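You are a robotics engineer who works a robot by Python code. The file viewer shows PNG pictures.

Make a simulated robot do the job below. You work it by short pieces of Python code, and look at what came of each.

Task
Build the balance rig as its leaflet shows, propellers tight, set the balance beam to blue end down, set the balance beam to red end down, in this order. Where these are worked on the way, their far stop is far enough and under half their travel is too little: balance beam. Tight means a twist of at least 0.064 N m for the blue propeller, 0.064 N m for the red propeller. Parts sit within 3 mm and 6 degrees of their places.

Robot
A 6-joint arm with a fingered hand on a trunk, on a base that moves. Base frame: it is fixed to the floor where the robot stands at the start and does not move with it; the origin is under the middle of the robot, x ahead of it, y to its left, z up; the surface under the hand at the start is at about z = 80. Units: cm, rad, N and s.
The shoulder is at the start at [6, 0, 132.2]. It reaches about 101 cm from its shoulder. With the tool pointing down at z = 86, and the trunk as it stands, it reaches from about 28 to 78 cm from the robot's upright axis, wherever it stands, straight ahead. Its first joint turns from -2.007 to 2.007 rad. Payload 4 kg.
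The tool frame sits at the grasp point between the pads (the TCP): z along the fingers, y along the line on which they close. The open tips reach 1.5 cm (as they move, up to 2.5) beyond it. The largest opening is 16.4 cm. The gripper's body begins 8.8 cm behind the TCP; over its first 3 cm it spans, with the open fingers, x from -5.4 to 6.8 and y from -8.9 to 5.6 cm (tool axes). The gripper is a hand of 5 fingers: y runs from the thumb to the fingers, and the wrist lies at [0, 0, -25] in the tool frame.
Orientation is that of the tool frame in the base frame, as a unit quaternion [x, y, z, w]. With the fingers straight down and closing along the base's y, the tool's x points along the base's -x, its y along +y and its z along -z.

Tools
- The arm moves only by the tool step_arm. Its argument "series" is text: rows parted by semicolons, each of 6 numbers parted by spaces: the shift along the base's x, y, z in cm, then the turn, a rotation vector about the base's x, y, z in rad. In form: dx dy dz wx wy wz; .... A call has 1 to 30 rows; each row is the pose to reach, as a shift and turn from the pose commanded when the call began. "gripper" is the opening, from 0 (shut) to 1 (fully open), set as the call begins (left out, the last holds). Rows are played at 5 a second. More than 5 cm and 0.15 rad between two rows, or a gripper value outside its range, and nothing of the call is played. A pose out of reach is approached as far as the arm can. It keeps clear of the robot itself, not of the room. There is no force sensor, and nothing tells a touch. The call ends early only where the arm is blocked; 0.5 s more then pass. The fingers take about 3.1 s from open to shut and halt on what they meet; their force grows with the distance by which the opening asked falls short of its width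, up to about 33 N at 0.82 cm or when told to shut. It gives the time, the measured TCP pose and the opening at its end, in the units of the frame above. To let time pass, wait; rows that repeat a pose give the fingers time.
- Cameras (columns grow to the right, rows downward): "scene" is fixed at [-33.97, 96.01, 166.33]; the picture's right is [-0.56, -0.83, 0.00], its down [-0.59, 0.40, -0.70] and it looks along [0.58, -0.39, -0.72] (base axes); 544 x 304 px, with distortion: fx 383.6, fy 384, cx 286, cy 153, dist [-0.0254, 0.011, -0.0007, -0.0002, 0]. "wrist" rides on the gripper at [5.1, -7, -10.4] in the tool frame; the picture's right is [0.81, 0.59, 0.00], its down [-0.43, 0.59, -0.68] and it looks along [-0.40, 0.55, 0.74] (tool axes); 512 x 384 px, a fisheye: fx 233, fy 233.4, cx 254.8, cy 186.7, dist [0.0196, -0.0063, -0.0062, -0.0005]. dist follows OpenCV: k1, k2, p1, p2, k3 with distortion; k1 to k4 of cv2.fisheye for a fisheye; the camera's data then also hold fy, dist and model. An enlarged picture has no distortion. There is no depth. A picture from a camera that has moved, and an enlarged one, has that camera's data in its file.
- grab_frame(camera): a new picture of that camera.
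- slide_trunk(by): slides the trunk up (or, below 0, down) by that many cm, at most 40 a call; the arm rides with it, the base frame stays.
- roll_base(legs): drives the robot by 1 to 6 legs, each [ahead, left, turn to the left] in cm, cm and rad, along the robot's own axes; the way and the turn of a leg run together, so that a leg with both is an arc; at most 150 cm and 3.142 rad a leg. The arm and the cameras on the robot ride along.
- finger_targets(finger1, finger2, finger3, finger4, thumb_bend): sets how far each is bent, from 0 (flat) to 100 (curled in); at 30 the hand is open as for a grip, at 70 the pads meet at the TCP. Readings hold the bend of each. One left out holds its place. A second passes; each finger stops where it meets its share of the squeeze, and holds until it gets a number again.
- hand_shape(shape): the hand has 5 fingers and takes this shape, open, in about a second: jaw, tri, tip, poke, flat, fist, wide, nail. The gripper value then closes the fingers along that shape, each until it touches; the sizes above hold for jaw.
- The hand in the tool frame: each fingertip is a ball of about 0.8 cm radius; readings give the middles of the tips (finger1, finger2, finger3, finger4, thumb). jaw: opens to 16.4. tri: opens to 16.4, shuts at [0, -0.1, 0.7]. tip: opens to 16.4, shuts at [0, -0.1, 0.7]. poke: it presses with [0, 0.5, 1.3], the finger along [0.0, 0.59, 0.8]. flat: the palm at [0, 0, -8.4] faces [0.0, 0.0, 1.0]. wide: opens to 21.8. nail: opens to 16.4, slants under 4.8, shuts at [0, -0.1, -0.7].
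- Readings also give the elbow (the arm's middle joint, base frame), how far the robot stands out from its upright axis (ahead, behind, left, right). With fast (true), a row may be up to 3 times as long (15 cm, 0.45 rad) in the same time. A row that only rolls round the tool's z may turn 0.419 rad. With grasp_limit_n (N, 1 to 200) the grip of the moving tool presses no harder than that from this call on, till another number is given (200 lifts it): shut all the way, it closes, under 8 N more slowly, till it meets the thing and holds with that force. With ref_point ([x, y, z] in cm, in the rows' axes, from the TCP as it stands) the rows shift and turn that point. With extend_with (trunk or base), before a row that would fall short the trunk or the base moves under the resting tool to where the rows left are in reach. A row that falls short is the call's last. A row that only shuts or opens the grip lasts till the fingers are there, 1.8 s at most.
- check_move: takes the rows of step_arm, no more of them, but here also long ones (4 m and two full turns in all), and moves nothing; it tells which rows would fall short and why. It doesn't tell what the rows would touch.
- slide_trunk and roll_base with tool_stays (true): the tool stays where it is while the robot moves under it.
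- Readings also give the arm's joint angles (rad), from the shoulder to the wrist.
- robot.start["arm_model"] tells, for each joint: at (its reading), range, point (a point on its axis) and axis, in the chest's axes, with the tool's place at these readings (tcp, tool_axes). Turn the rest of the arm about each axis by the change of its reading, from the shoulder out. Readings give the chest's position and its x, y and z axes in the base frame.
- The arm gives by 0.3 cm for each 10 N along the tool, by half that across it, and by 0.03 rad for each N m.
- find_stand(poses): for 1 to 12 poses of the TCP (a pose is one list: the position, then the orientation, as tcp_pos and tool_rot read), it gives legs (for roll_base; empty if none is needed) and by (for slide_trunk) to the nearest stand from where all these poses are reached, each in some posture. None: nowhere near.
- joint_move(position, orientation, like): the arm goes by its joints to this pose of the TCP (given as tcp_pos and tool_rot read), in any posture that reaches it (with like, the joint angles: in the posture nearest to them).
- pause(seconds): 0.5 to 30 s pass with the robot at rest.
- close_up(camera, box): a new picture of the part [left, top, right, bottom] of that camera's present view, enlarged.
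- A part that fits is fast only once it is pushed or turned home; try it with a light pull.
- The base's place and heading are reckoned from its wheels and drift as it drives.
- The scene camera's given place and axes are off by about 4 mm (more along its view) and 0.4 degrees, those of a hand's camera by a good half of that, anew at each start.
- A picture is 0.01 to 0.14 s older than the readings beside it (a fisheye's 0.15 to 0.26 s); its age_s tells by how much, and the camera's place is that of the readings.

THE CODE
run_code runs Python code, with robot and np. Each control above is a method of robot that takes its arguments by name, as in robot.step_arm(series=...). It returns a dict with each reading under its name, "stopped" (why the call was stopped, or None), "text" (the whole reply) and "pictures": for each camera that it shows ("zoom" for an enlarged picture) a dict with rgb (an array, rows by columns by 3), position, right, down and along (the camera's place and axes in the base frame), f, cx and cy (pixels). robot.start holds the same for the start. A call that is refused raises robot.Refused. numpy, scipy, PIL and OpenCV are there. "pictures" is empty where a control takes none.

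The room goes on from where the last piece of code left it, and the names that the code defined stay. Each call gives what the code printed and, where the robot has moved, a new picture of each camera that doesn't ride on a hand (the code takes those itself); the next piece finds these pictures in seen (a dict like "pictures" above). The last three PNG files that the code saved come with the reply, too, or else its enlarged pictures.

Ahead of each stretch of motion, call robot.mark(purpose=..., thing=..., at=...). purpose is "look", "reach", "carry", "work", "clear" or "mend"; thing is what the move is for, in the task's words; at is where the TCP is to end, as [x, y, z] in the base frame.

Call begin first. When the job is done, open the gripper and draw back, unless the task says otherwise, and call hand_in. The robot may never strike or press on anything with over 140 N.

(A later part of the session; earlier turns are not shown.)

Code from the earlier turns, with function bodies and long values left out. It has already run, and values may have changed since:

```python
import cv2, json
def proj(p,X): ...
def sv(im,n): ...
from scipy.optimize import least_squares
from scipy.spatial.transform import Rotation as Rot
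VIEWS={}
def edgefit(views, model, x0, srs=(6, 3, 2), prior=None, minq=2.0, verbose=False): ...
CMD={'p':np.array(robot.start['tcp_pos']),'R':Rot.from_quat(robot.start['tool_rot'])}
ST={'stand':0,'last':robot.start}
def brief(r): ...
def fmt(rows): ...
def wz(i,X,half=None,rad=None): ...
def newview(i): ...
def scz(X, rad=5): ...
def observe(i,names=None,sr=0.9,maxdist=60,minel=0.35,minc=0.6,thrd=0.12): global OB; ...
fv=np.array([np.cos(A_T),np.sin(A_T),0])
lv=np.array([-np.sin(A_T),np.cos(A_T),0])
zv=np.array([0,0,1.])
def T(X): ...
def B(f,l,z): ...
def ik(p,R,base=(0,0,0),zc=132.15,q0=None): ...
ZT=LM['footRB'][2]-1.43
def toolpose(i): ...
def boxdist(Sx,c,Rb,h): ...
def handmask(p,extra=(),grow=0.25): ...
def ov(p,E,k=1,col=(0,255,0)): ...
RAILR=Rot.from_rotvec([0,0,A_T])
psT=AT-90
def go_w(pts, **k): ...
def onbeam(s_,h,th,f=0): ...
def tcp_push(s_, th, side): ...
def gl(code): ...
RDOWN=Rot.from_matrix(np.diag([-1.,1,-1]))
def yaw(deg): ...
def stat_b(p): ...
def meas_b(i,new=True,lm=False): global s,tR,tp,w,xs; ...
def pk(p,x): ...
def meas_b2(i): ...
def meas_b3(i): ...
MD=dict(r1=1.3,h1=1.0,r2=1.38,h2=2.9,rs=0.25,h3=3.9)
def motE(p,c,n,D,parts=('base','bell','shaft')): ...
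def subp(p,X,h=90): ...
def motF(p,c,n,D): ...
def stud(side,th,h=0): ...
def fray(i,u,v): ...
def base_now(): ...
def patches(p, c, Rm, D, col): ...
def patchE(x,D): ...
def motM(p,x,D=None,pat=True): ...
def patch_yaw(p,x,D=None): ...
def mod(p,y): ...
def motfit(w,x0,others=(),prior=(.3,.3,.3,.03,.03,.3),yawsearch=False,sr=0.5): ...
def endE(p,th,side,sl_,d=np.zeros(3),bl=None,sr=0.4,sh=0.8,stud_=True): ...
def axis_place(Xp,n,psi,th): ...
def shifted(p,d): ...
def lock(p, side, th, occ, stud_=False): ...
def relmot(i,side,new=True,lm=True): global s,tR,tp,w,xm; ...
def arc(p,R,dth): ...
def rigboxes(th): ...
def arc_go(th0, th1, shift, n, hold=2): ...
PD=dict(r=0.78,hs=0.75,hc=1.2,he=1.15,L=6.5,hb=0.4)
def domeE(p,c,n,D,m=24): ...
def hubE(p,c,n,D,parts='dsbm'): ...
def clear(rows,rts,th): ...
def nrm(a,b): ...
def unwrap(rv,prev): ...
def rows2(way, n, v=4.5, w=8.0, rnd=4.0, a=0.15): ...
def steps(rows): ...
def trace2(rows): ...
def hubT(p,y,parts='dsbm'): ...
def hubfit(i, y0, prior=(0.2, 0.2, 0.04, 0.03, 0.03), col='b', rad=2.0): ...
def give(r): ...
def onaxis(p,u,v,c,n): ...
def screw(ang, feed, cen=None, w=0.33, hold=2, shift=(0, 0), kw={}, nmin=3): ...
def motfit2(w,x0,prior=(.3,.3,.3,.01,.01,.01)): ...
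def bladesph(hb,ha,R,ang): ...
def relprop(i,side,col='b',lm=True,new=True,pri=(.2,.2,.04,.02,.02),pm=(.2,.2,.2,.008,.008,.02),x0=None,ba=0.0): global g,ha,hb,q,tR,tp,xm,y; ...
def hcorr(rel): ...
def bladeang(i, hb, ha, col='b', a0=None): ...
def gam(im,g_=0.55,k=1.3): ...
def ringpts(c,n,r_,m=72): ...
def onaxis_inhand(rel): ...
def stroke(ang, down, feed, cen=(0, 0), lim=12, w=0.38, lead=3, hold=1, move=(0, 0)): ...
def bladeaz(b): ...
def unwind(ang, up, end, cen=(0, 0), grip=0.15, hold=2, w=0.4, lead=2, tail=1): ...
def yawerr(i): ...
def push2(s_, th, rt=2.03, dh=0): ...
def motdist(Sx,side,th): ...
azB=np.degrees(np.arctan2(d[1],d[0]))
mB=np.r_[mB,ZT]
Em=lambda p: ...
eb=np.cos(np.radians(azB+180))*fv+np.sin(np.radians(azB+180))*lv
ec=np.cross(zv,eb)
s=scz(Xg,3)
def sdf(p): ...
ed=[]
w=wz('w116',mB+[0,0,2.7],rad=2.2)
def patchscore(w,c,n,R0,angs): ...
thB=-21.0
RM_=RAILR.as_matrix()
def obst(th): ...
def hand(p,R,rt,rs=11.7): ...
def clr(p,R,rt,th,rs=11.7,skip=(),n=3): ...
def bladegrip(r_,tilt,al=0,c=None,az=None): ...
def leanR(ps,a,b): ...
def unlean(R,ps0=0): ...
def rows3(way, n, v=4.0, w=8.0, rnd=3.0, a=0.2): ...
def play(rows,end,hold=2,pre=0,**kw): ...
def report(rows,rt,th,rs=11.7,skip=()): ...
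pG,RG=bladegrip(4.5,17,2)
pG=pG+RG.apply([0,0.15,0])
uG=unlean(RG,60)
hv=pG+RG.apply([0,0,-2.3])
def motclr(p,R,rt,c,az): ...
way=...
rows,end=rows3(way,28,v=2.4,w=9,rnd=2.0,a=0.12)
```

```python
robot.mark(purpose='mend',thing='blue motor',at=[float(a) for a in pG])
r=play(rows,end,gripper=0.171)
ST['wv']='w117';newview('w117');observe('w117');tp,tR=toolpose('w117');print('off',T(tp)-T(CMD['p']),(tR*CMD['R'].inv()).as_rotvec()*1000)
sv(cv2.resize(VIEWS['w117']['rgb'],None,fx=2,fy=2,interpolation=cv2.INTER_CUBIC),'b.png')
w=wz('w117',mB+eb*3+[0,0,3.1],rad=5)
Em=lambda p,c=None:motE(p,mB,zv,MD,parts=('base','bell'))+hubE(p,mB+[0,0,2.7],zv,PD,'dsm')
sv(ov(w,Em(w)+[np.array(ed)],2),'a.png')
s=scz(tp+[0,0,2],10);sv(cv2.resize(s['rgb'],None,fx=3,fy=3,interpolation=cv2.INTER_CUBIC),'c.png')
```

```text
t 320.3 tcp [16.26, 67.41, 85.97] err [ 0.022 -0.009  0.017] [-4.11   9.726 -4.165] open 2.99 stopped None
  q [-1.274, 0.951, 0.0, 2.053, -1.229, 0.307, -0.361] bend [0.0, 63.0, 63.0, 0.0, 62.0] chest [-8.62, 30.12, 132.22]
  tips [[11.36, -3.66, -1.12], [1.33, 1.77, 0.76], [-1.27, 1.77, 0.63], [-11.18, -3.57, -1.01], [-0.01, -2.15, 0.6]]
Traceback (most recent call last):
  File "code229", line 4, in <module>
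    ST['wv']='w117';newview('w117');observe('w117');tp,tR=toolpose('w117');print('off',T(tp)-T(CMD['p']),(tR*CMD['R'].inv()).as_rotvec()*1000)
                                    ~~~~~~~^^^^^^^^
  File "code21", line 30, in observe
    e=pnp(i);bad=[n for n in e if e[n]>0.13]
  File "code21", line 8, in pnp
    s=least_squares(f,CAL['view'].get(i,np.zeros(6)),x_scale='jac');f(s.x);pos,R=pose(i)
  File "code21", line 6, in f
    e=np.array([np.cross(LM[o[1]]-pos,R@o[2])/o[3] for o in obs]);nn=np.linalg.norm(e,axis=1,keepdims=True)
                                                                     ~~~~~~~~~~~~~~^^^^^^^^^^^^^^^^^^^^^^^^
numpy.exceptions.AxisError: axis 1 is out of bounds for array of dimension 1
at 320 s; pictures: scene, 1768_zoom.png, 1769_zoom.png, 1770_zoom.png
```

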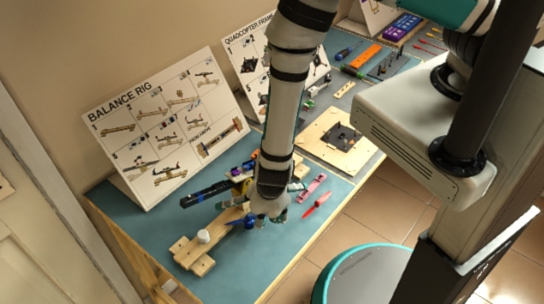

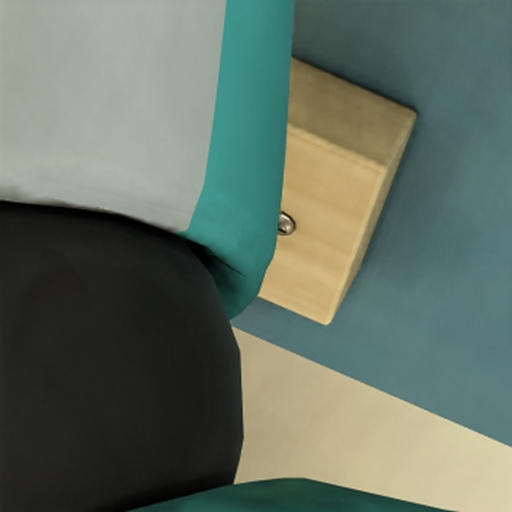

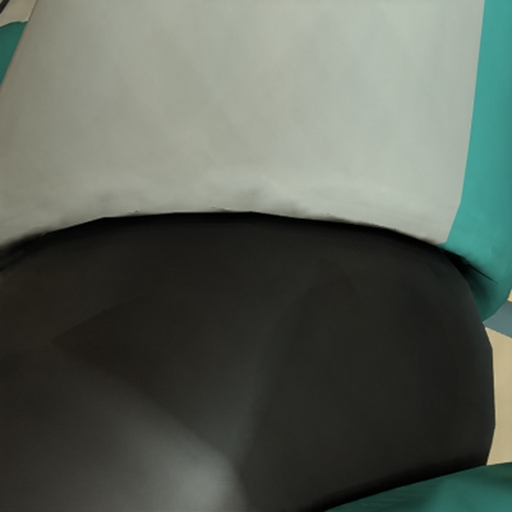

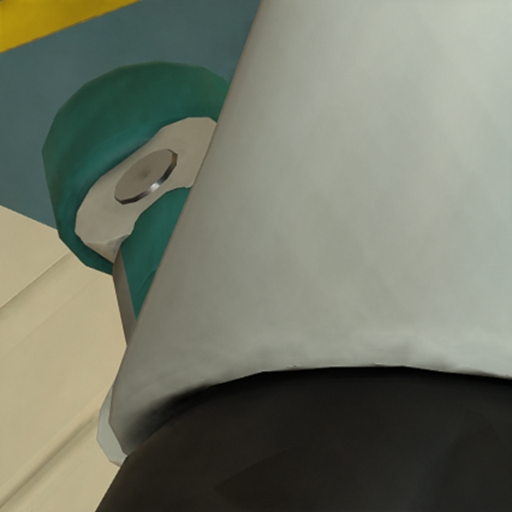

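```python
tp,tR=toolpose('w117');print('off',T(tp)-T(CMD['p']),(tR*CMD['R'].inv()).as_rotvec()*1000)
sv(cv2.resize(VIEWS['w117']['rgb'],None,fx=2,fy=2,interpolation=cv2.INTER_CUBIC),'b.png')
w=handmask(wz('w117',mB+eb*3+[0,0,3.1],rad=5),grow=0.05)
ed=np.array(ed);BLe=[ed[0::2],ed[1::2]]
def dens(e,m=4): return np.vstack([e[i]+(e[i+1]-e[i])*t for i in range(len(e)-1) for t in np.arange(m)/m]+[e[-1]])
tipl=np.array([mB+eb*6.35+ec*t+zv*(3.18+t*.3) for t in(-.1,-.05,0,.05,.1)])
def Em(p,d): return motE(p,mB+d,zv,MD,parts=('base','bell'))+hubE(p,mB+d+[0,0,2.7],zv,PD,'dsm')+[dens(e)+d for e in BLe]
d=edgefit([w],Em,np.zeros(3),srs=(5,3,2,1),prior=[.2,.2,.2],verbose=True);print(T(d))
sv(ov(w,Em(w,d),2),'a.png')
s=scz(tp+[0,0,2],8);sv(ov(s,Em(s,np.zeros(3))+[tp-d+tR.apply(VIEWS['w117']['tips'])],3),'c.png')
```

```text
off [-0.027  0.08  -0.104] [-4.156  5.425 -5.713]
fit [ 0.082 -0.099 -0.001] rms 0.3
[ 0.05  -0.118 -0.001]
at 320 s; pictures: b.png, a.png, c.png
```

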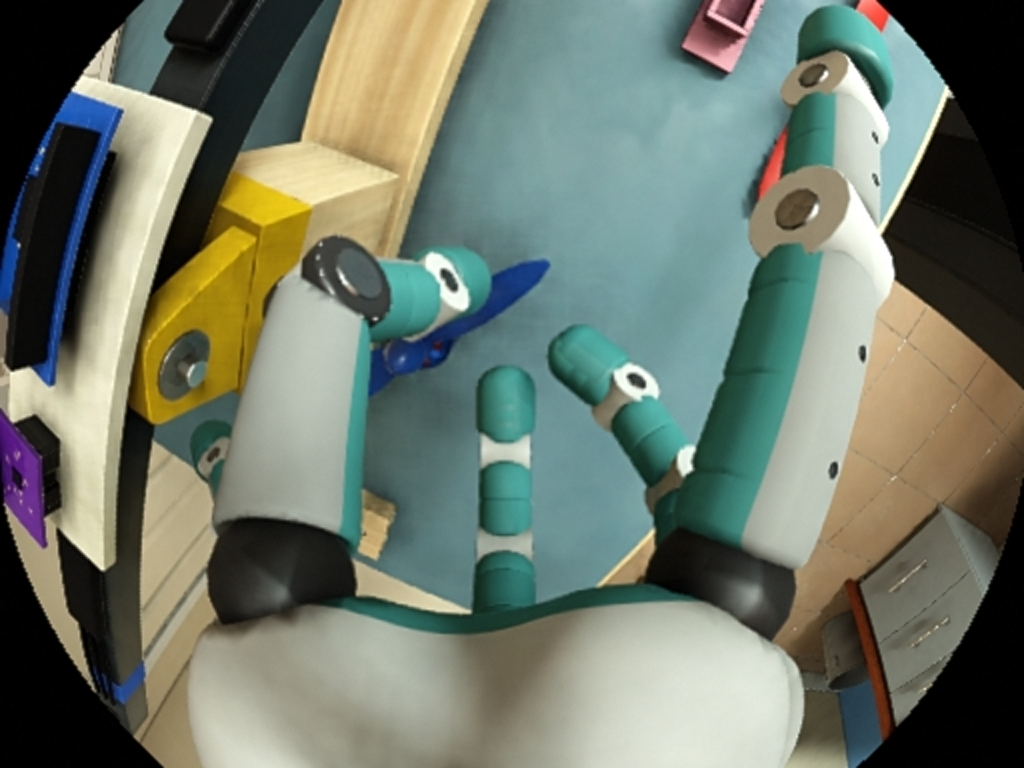

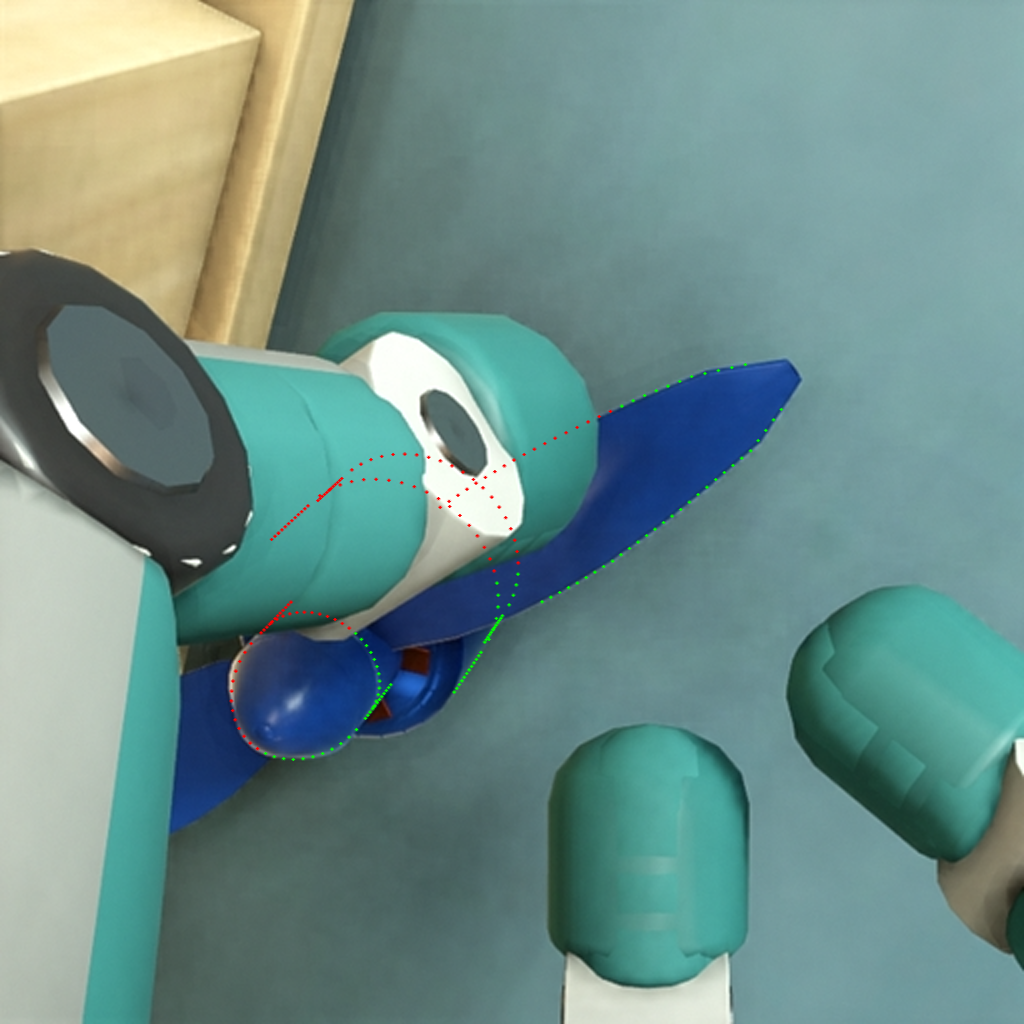

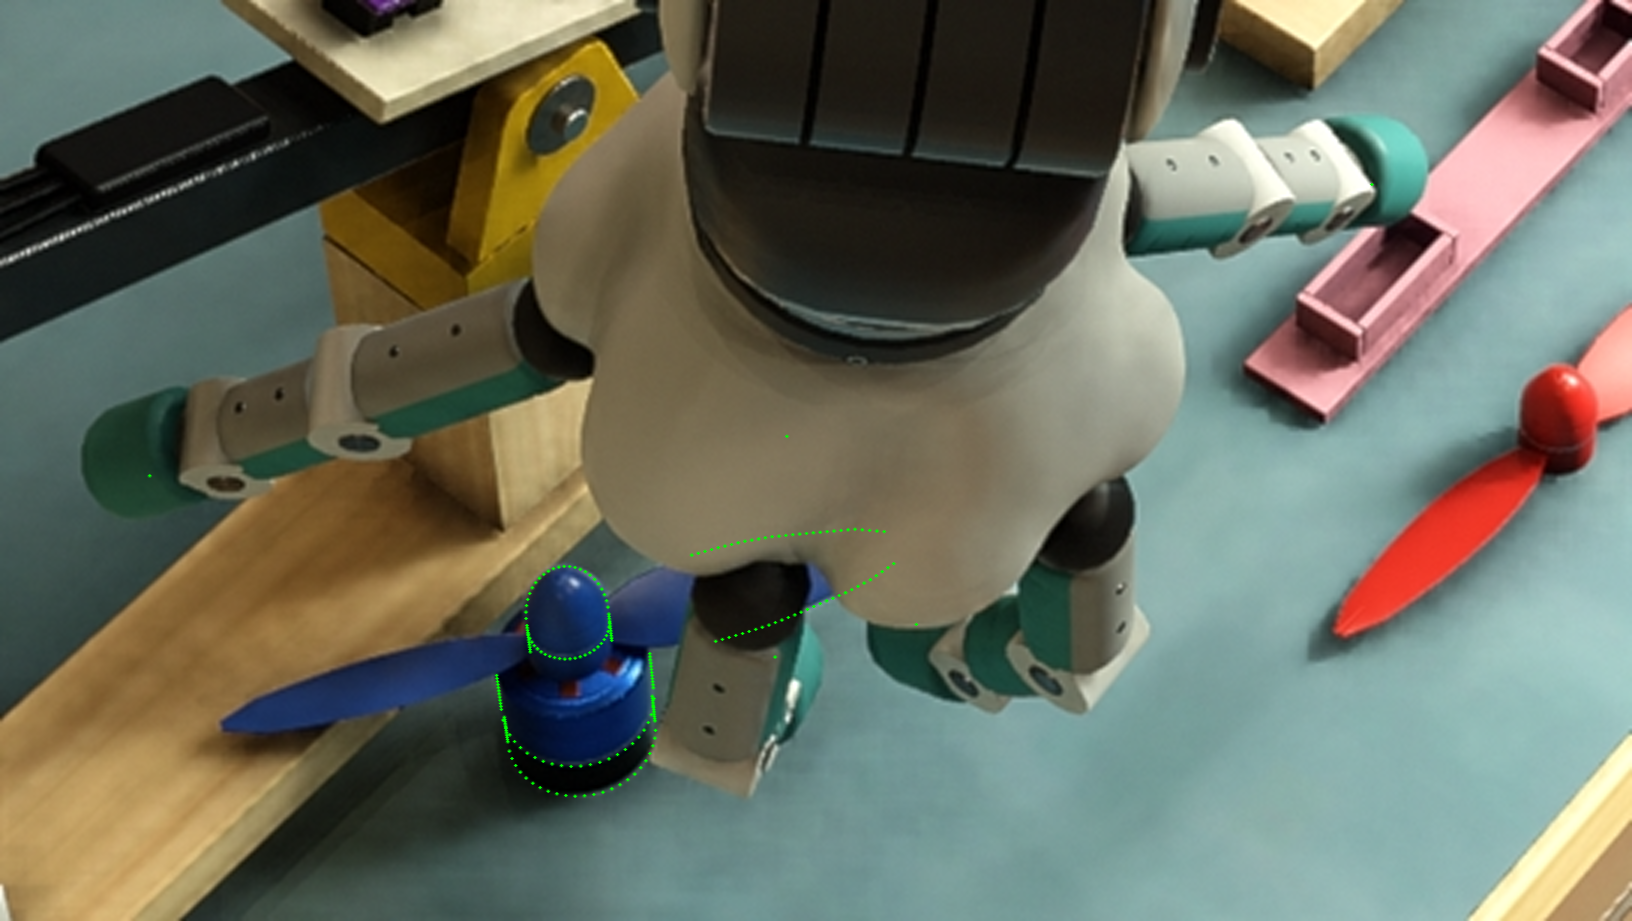

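```python
ST['off']=tp-d-CMD['p'];print(T(ST['off']))
r=go_w([(pG,None)],v=0.7,hold=2)
ST['wv']='w118';newview('w118');tp,tR=toolpose('w118')
w=handmask(wz('w118',mB+eb*3.6+[0,0,3.1],rad=4.2),grow=0.0)
d=edgefit([w],Em,d,srs=(4,2,1),prior=[.15,.15,.15],verbose=True);print(T(d))
for k,e in enumerate(BLe): print('edge',k,tR.inv().apply(e[2:7]+d-tp).round(2).tolist())
print(r['fingertips'])
sv(ov(w,Em(w,d)+[tp+tR.apply(VIEWS['w118']['tips'])],2),'a.png')
s=scz(mB+eb*2.5+[0,0,3],5);sv(ov(s,Em(s,np.zeros(3))+[tp-d+tR.apply(VIEWS['w118']['tips'])],3),'c.png')
```

```text
[-0.077  0.198 -0.103]
t 321.8 tcp [17.04, 67.07, 83.95] err [ 0.005 -0.065  0.092] [-3.486  9.502 -8.523] open 2.99 stopped None
  q [-1.253, 1.007, 0.0, 2.021, -1.325, 0.298, -0.281] bend [0.0, 63.0, 63.0, 0.0, 62.0] chest [-8.61, 30.12, 132.22]
fit [0.103 0.021 0.072] rms 0.31
[ 0.104 -0.009  0.072]
edge 0 [[-1.03, -0.9, 0.61], [-0.53, -0.86, 0.6], [-0.02, -0.79, 0.62], [0.48, -0.71, 0.63], [0.98, -0.62, 0.6]]
edge 1 [[-1.0, 0.73, 0.69], [-0.5, 0.66, 0.67], [-0.0, 0.58, 0.63], [0.49, 0.5, 0.63], [0.99, 0.39, 0.57]]
[[11.36, -3.66, -1.12], [1.33, 1.77, 0.76], [-1.27, 1.77, 0.63], [-11.18, -3.57, -1.01], [-0.01, -2.15, 0.6]]
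at 322 s; pictures: scene, a.png, c.png
```

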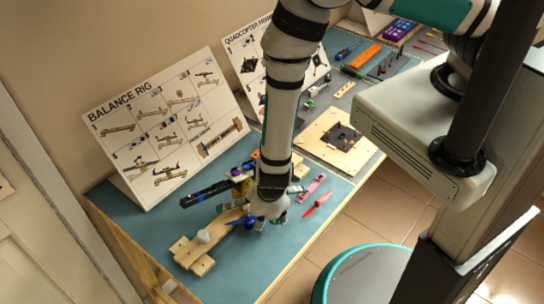

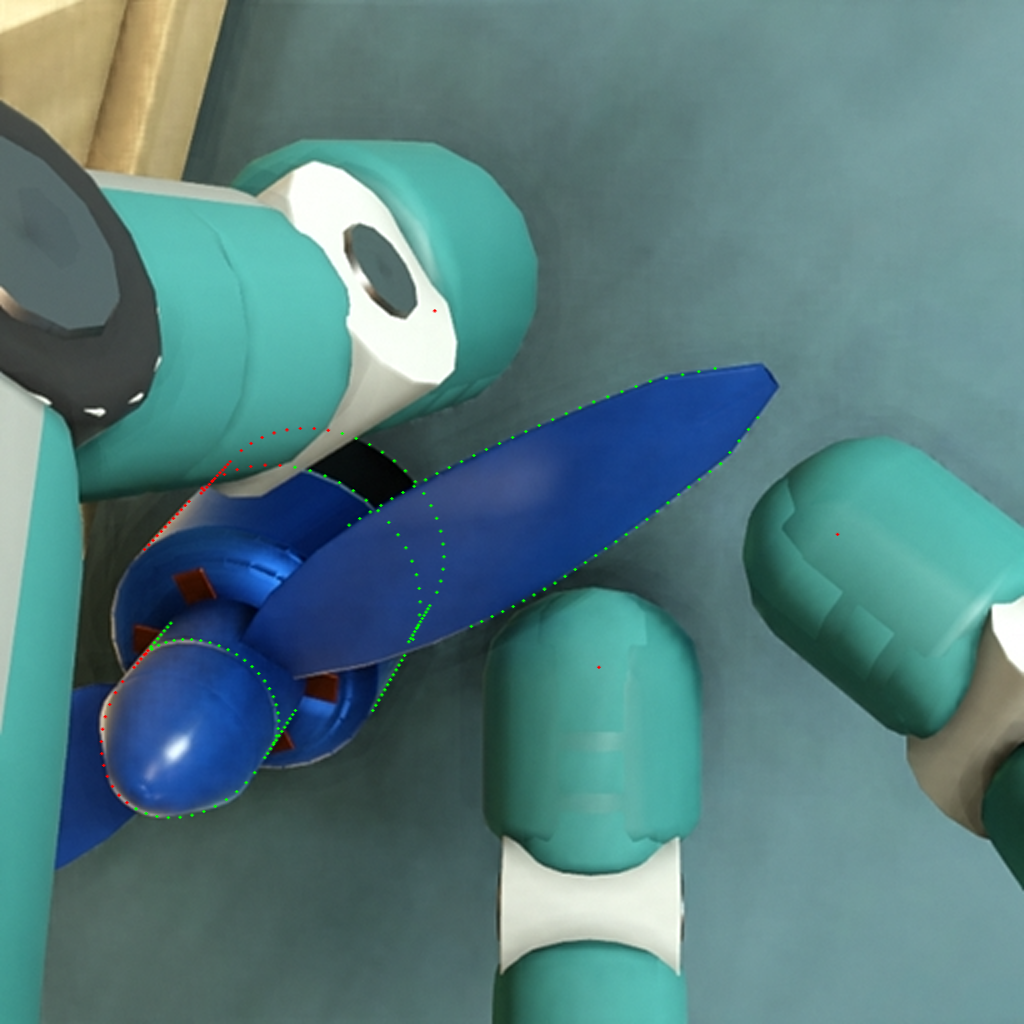

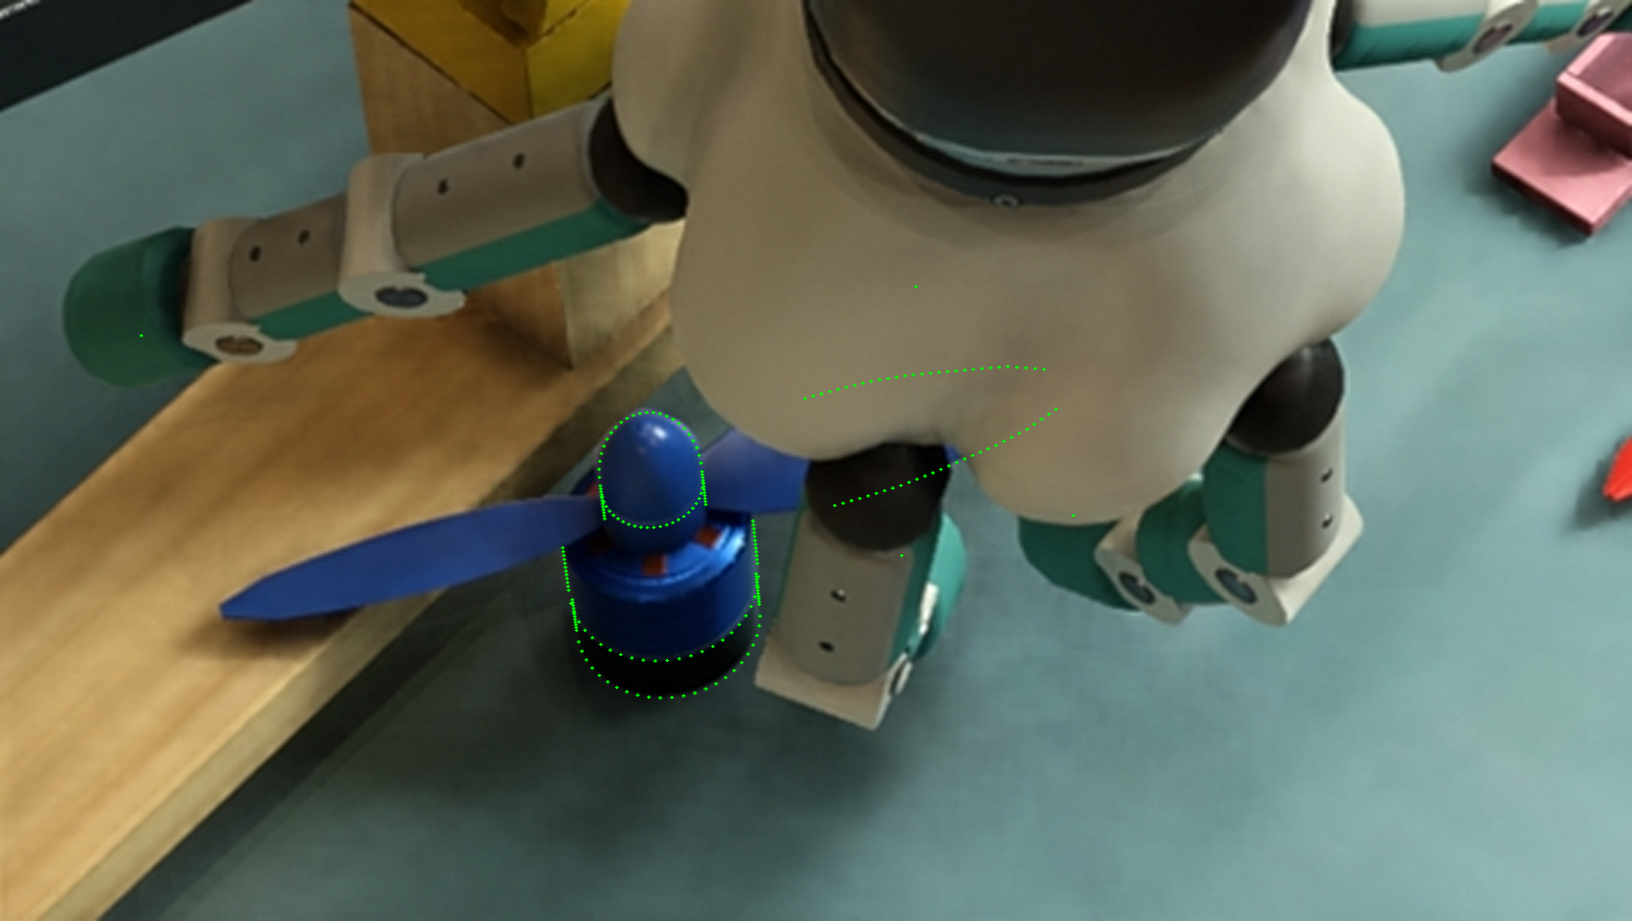

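```python
r=robot.step_arm(series='0 0 0 0 0 0',gripper=0.02,grasp_limit_n=9);brief(r);print(r['fingertips'])
ST['wv']='w119';newview('w119');tp,tR=toolpose('w119')
w=handmask(wz('w119',mB+eb*3.6+[0,0,3.1],rad=4.2),grow=0.0)
sv(ov(w,Em(w,d)+[tp+tR.apply(VIEWS['w119']['tips'])],2),'a.png')
s=scz(mB+eb*2.5+[0,0,3],5);sv(ov(s,Em(s,np.zeros(3))+[tp-d+tR.apply(VIEWS['w119']['tips'])],3),'c.png')
```

```text
t 323.3 tcp [17.02, 67.08, 83.97] err [-0.015 -0.055  0.112] [-4.11   9.726 -4.165] open 1.07 stopped None
  q [-1.253, 1.007, 0.0, 2.021, -1.325, 0.298, -0.281] bend [13.0, 70.0, 70.0, 10.0, 67.0] chest [-8.62, 30.12, 132.22]
[[10.5, -3.42, -0.47], [0.61, 0.64, 0.48], [-0.67, 0.85, 0.47], [-10.64, -3.4, -0.63], [-0.03, -0.88, 0.4]]
at 323 s; pictures: scene, a.png, c.png
```

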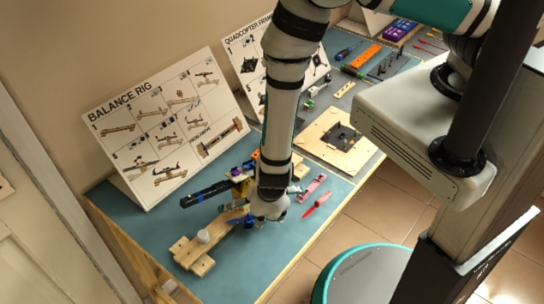

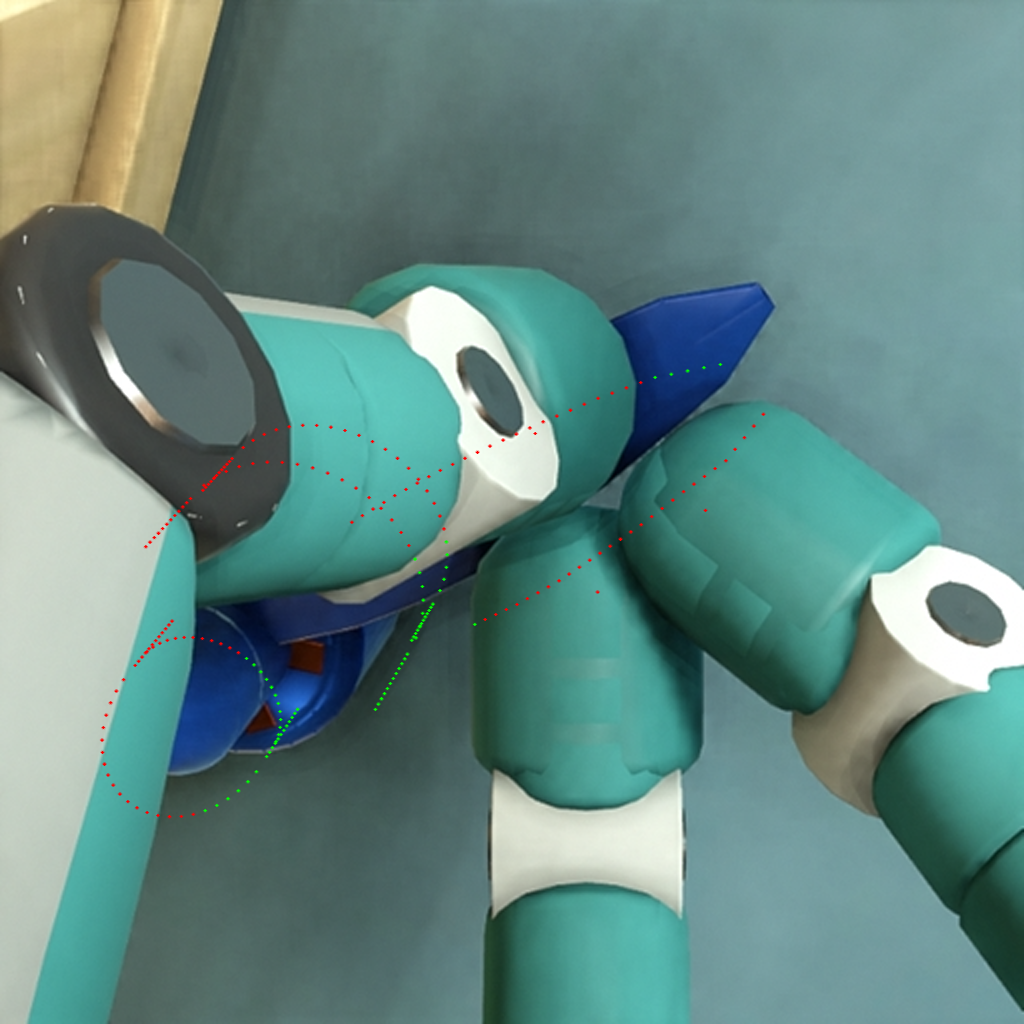

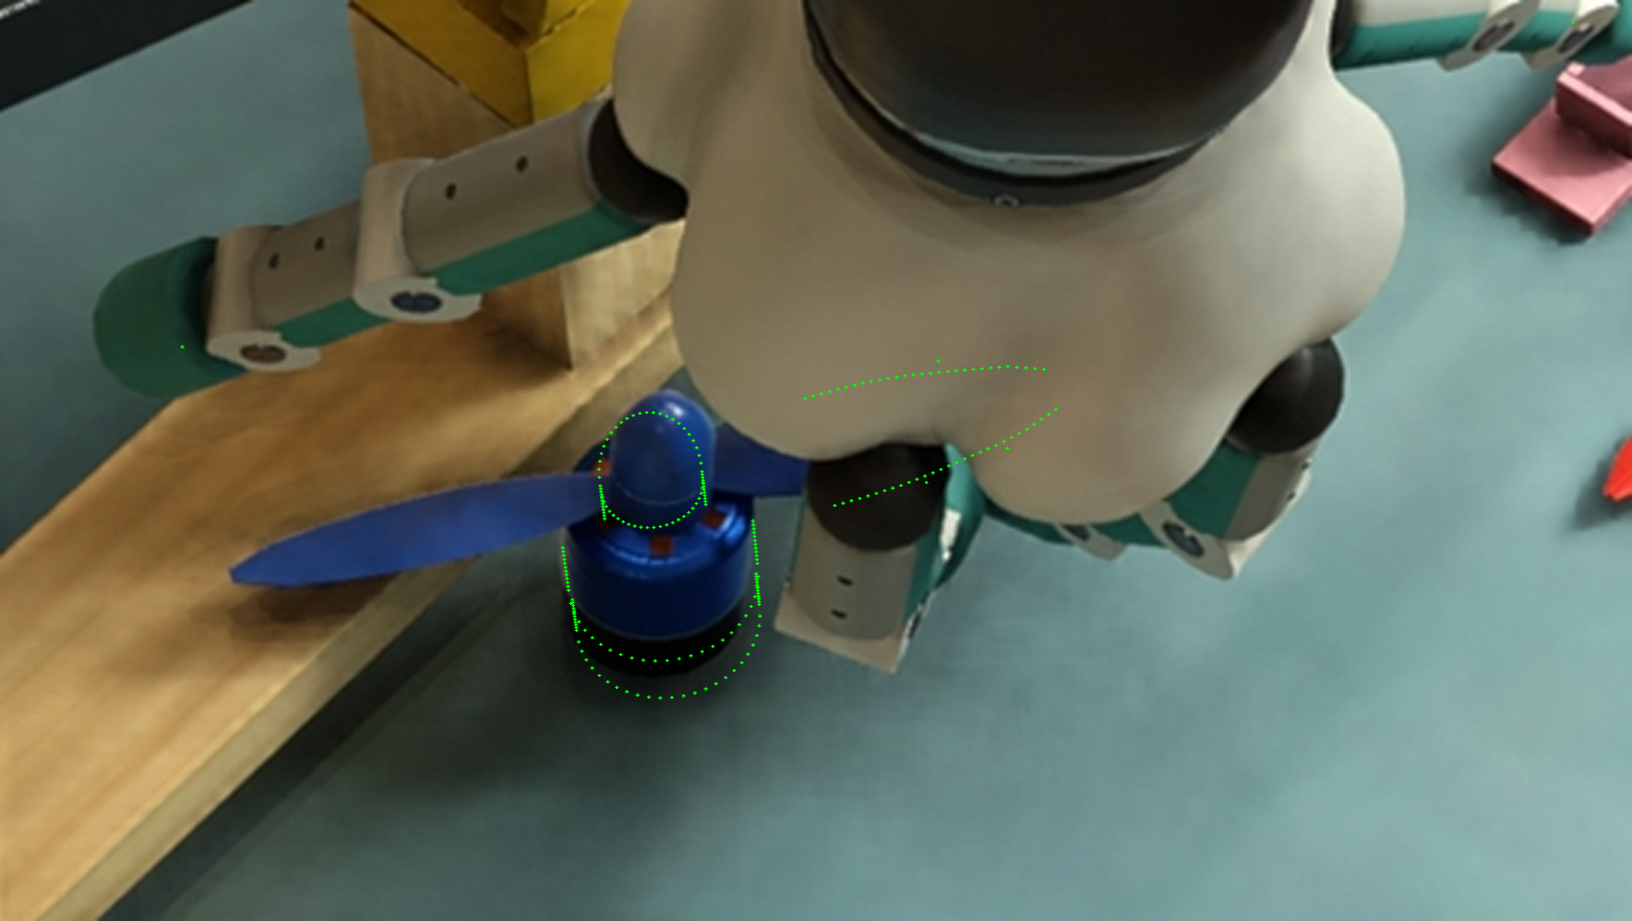

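```python
R0B=RAILR*Rot.from_rotvec([0,0,np.radians(azB+180)])   # x along the outer blade
BLL=[R0B.inv().apply(dens(e)-mB) for e in BLe];BLL=BLL+[e*[-1,-1,1] for e in BLL]
def propR(x): return Rot.from_rotvec([x[3],x[4],0])*Rot.from_rotvec([0,0,x[5]])*R0B
def unitE(p,x,blades=(0,1,2,3)):
    R=propR(x);n=R.apply([0,0,1]);c=x[:3]
    return motE(p,c,n,MD,parts=('base','bell'))+hubE(p,c+n*2.7,n,PD,'dsm')+[c+R.apply(BLL[k]) for k in blades]
sm=dict(s);im=s['rgb'].astype(float);sm['mask']=np.zeros(im.shape[:2],bool);sm['mask'][:,:256]=True
w1=shifted(w,d)
ptsS=[(232,575,[-6.45,0,3.18]),(668,403,[0,0,4.85])];ptsW=[(768,293,[6.45,0,3.18])]
f=lambda x:np.concatenate([proj(s,x[:3]+propR(x).apply(X))-[(u_-1)/3,(v_-1)/3] for u_,v_,X in ptsS]+[proj(w1,x[:3]+propR(x).apply(X))-[(u_-.5)/2,(v_-.5)/2] for u_,v_,X in ptsW]+[(proj(s,x[:3])-proj(s,mB)-[-5/3,-24/3]),(proj(w1,x[:3]+propR(x).apply([0,0,3.9]))-proj(w1,mB+[0,0,3.9])-[-8,-21])*0.5])
x1=least_squares(f,np.r_[mB,0,0,0]).x;print(T(x1[:3]),np.degrees(T(np.r_[x1[3:5],0])),np.degrees(x1[5]))
x1=edgefit([sm,w1],unitE,x1,srs=(3,2,1),prior=[.3,.3,.3,.05,.05,.05],verbose=True);print(T(x1[:3]),np.degrees(T(np.r_[x1[3:5],0])),np.degrees(x1[5]),T(propR(x1).apply([0,0,1])))
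for k in(0,1): print('edge',k,tR.inv().apply(x1[:3]+propR(x1).apply(BLL[k][8:25:4])+d-tp).round(2).tolist())
sv(ov(w1,unitE(w1,x1),2),'a.png');sv(ov(sm,unitE(s,x1),3),'c.png')
```

```text
[38.617 62.952 80.15 ] [ 2.032 -1.636  0.   ] 1.4097467739474303
fit [18.922 71.487 79.968  0.075 -0.049  0.016] rms 0.5
[38.692 63.019 79.968] [ 3.278 -3.929  0.   ] 0.9269431514477176 [-0.068 -0.057  0.996]
edge 0 [[-0.82, -1.18, 1.09], [-0.32, -1.14, 1.12], [0.18, -1.07, 1.18], [0.68, -0.99, 1.24], [1.18, -0.9, 1.26]]
edge 1 [[-0.81, 0.44, 1.2], [-0.31, 0.38, 1.23], [0.19, 0.3, 1.23], [0.68, 0.22, 1.28], [1.19, 0.12, 1.25]]
at 323 s; pictures: a.png, c.png
```

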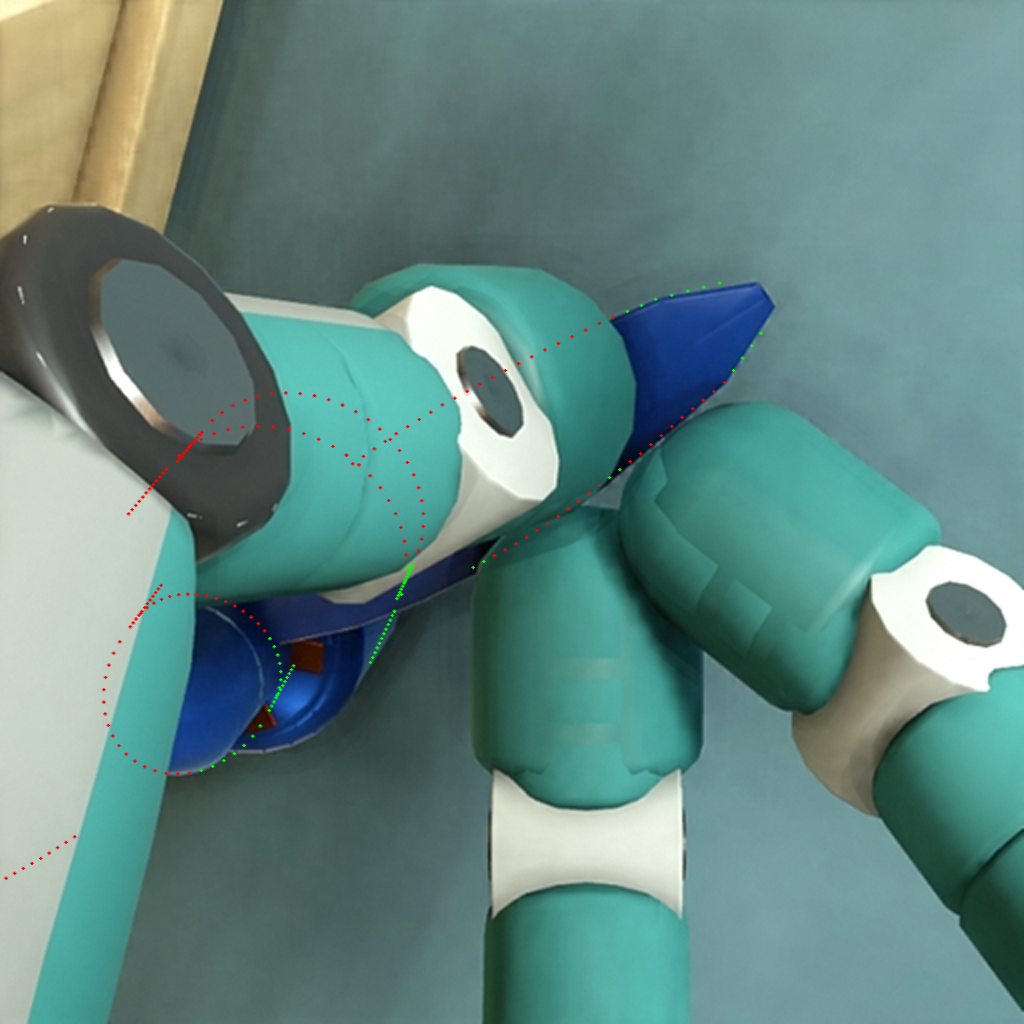

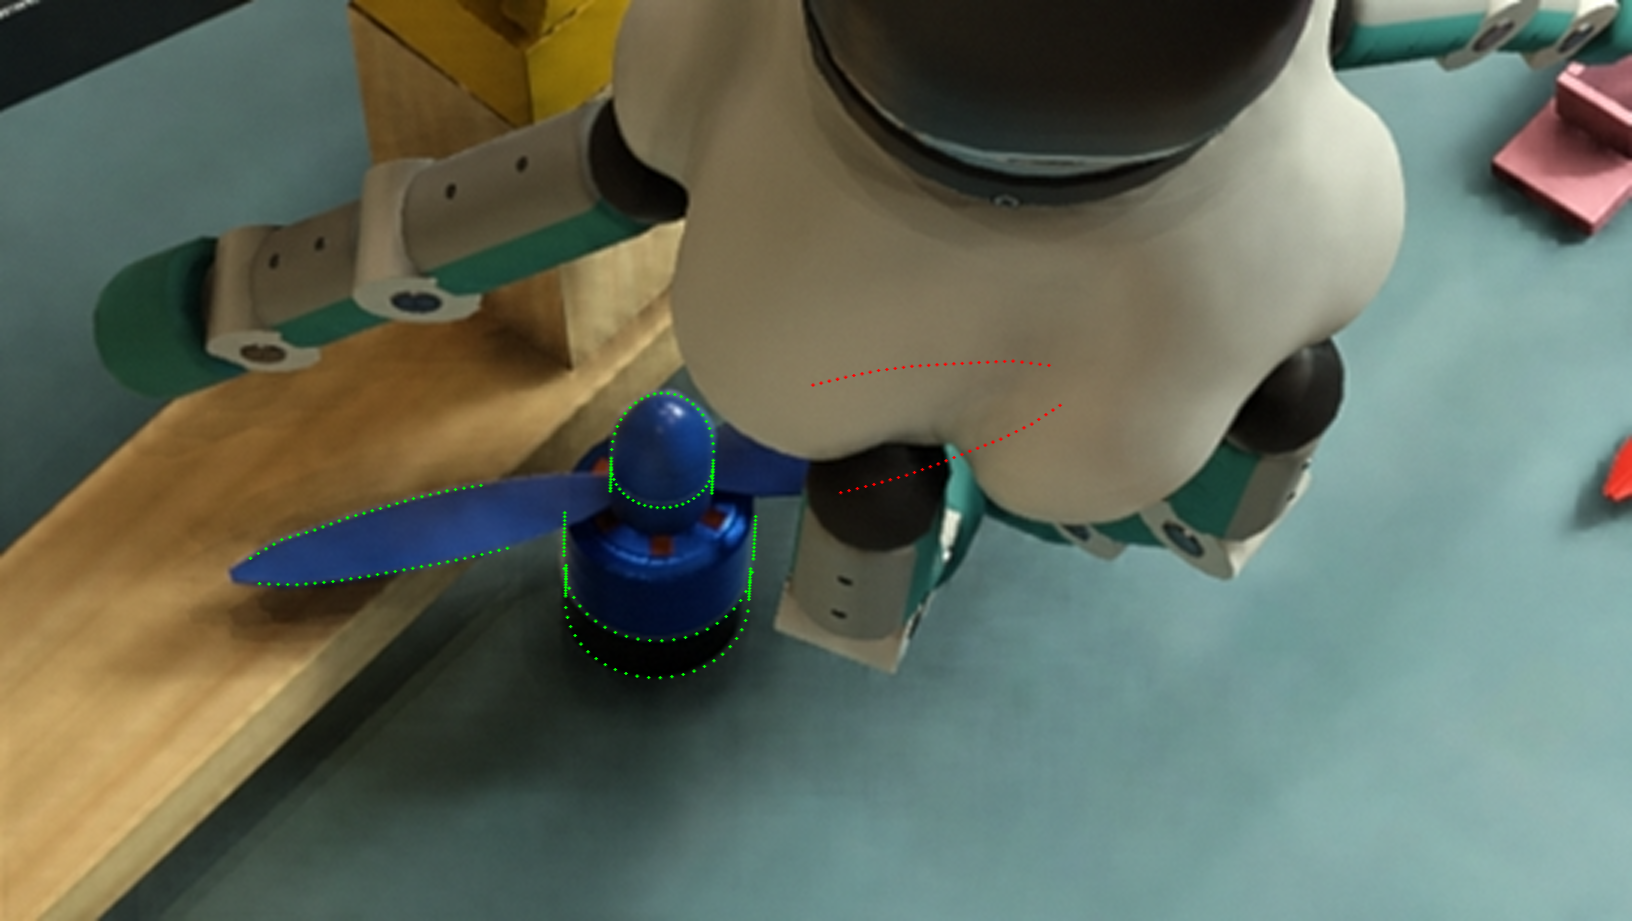

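```python
r=robot.step_arm(series='0 0 0 0 0 0;0 0 0 0 0 0;0 0 0 0 0 0',gripper=0.171,grasp_limit_n=9);brief(r);print(r['fingertips'])
ST['wv']='w120';newview('w120');tp,tR=toolpose('w120')
w=handmask(wz('w120',mB+eb*3.6+[0,0,3.1],rad=4.2),grow=0.0);w1=shifted(w,d)
s=scz(mB+eb*2.5+[0,0,3],5);sm=dict(s);sm['mask']=np.zeros(s['rgb'].shape[:2],bool);sm['mask'][:,:256]=True
x0=np.r_[x1[:2],ZT,0,0,x1[5]]
x2=edgefit([sm,w1],unitE,x0,srs=(6,4,2,1),prior=[.3,.3,.02,.005,.005,.1],verbose=True);print(T(x2[:3]),np.degrees(x2[3:]))
for k in(0,1): print('edge',k,tR.inv().apply(x2[:3]+propR(x2).apply(BLL[k][8:25:4])+d-tp).round(2).tolist())
sv(ov(w1,unitE(w1,x2),2),'a.png');sv(ov(sm,unitE(s,x2)+[np.array([B(f_,l_,82.83) for l_ in np.arange(62,72,.5)]) for f_ in(40.35,45.35)],3),'c.png')
```

```text
t 324.7 tcp [17.03, 67.08, 83.96] err [-0.005 -0.055  0.102] [-4.11   9.726 -4.165] open 2.67 stopped None
  q [-1.253, 1.007, 0.0, 2.021, -1.325, 0.298, -0.281] bend [0.0, 63.0, 63.0, 8.0, 63.0] chest [-8.61, 30.12, 132.22]
[[11.33, -3.62, -1.13], [1.3, 1.82, 0.7], [-1.28, 1.68, 0.7], [-10.93, -3.46, -0.69], [0.01, -2.18, 0.75]]
fit [18.865 71.577 80.02  -0.002 -0.007  0.03 ] rms 0.48
[38.663 63.122 80.02 ] [-0.107 -0.373  1.73 ]
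edge 0 [[-1.19, -1.3, 0.76], [-0.69, -1.27, 0.76], [-0.18, -1.22, 0.77], [0.32, -1.16, 0.79], [0.82, -1.09, 0.77]]
edge 1 [[-1.12, 0.32, 0.84], [-0.62, 0.24, 0.83], [-0.13, 0.15, 0.79], [0.37, 0.05, 0.8], [0.86, -0.07, 0.74]]
at 325 s; pictures: scene, a.png, c.png
```

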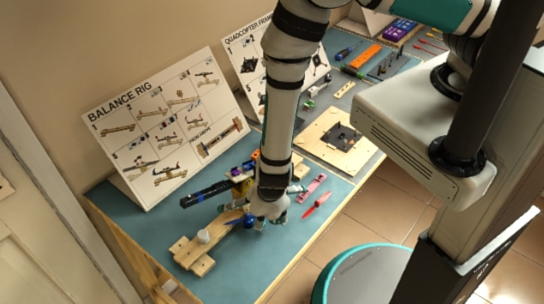

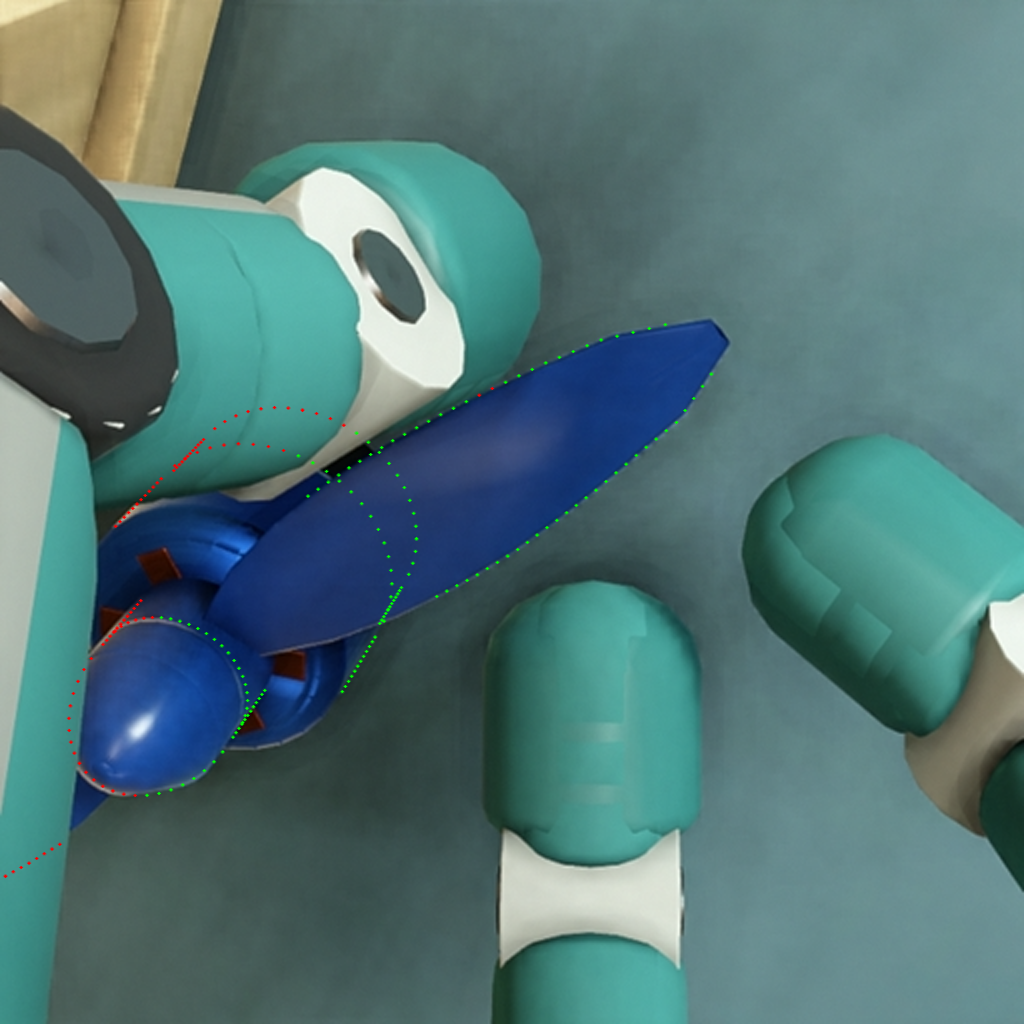

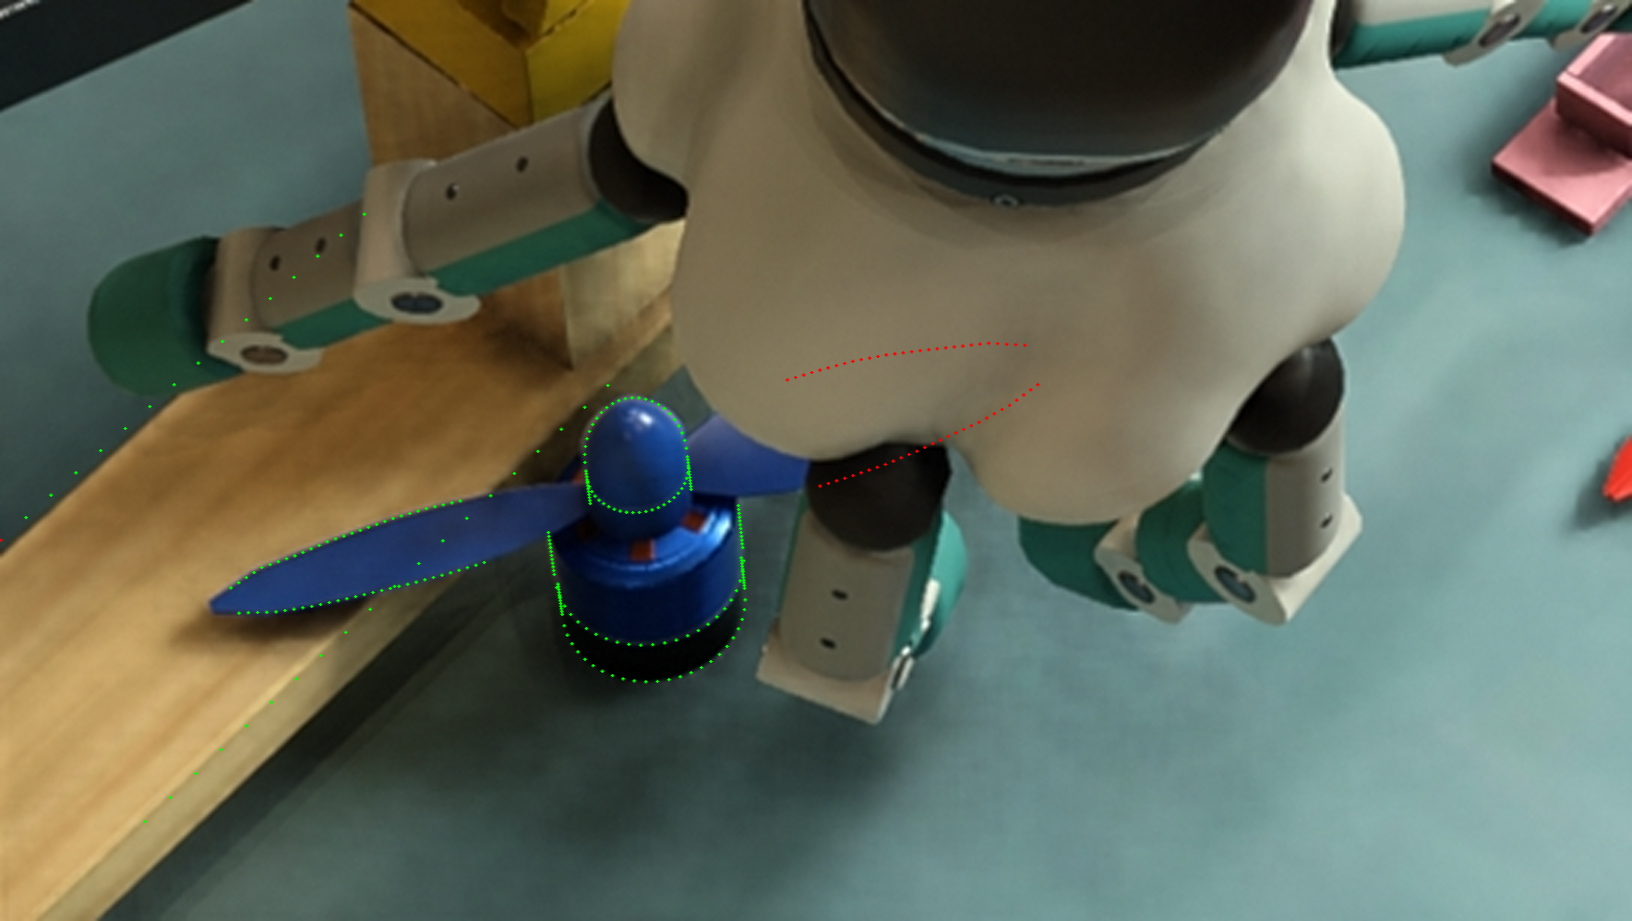

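```python
mB=np.r_[x2[:2],ZT];azB0=azB;azN=azB0+np.degrees(x2[5]);print(azN)
ST['off']=tp-d-CMD['p'];print(T(ST['off']))
azG=azN-7
for tilt,al in((10,3),(11,4),(12,3)):
    p2,R2=bladegrip(4.5,tilt,al,az=azG);p2=p2+R2.apply([0,0.15,0.18]);print(tilt,al,T(p2),T(p2)-T(tp-d),clr(p2,R2,2.2,thB,n=4),clr(p2,R2,1.6,thB,n=2),unlean(R2,70))
```

```text
58.56313144360995
[-0.033  0.156 -0.052]
10 3 [35.677 59.72  83.613] [ 0.078  0.169 -0.193] [('post', 0.4), ('br', 0.5), ('bolt', 0.8), ('cheek', 1.1)] [('br', 0.5), ('post', 0.6)] (np.float64(68.02328824489973), np.float64(-3.8933745712065413), np.float64(-9.682460766171339))
11 4 [35.667 59.719 83.608] [ 0.069  0.168 -0.197] [('br', 0.6), ('post', 0.6), ('bolt', 1.1), ('cheek', 1.2)] [('br', 0.6), ('post', 0.8)] (np.float64(67.90050250577497), np.float64(-3.749114576642935), np.float64(-11.079125052005963))
12 3 [35.666 59.729 83.605] [ 0.068  0.178 -0.201] [('br', 0.6), ('post', 0.6), ('bolt', 1.2), ('cheek', 1.2)] [('br', 0.8), ('post', 0.8)] (np.float64(67.97042978988594), np.float64(-5.147784471300039), np.float64(-11.241366020864893))
at 325 s; pictures: none, as the robot has not moved
```

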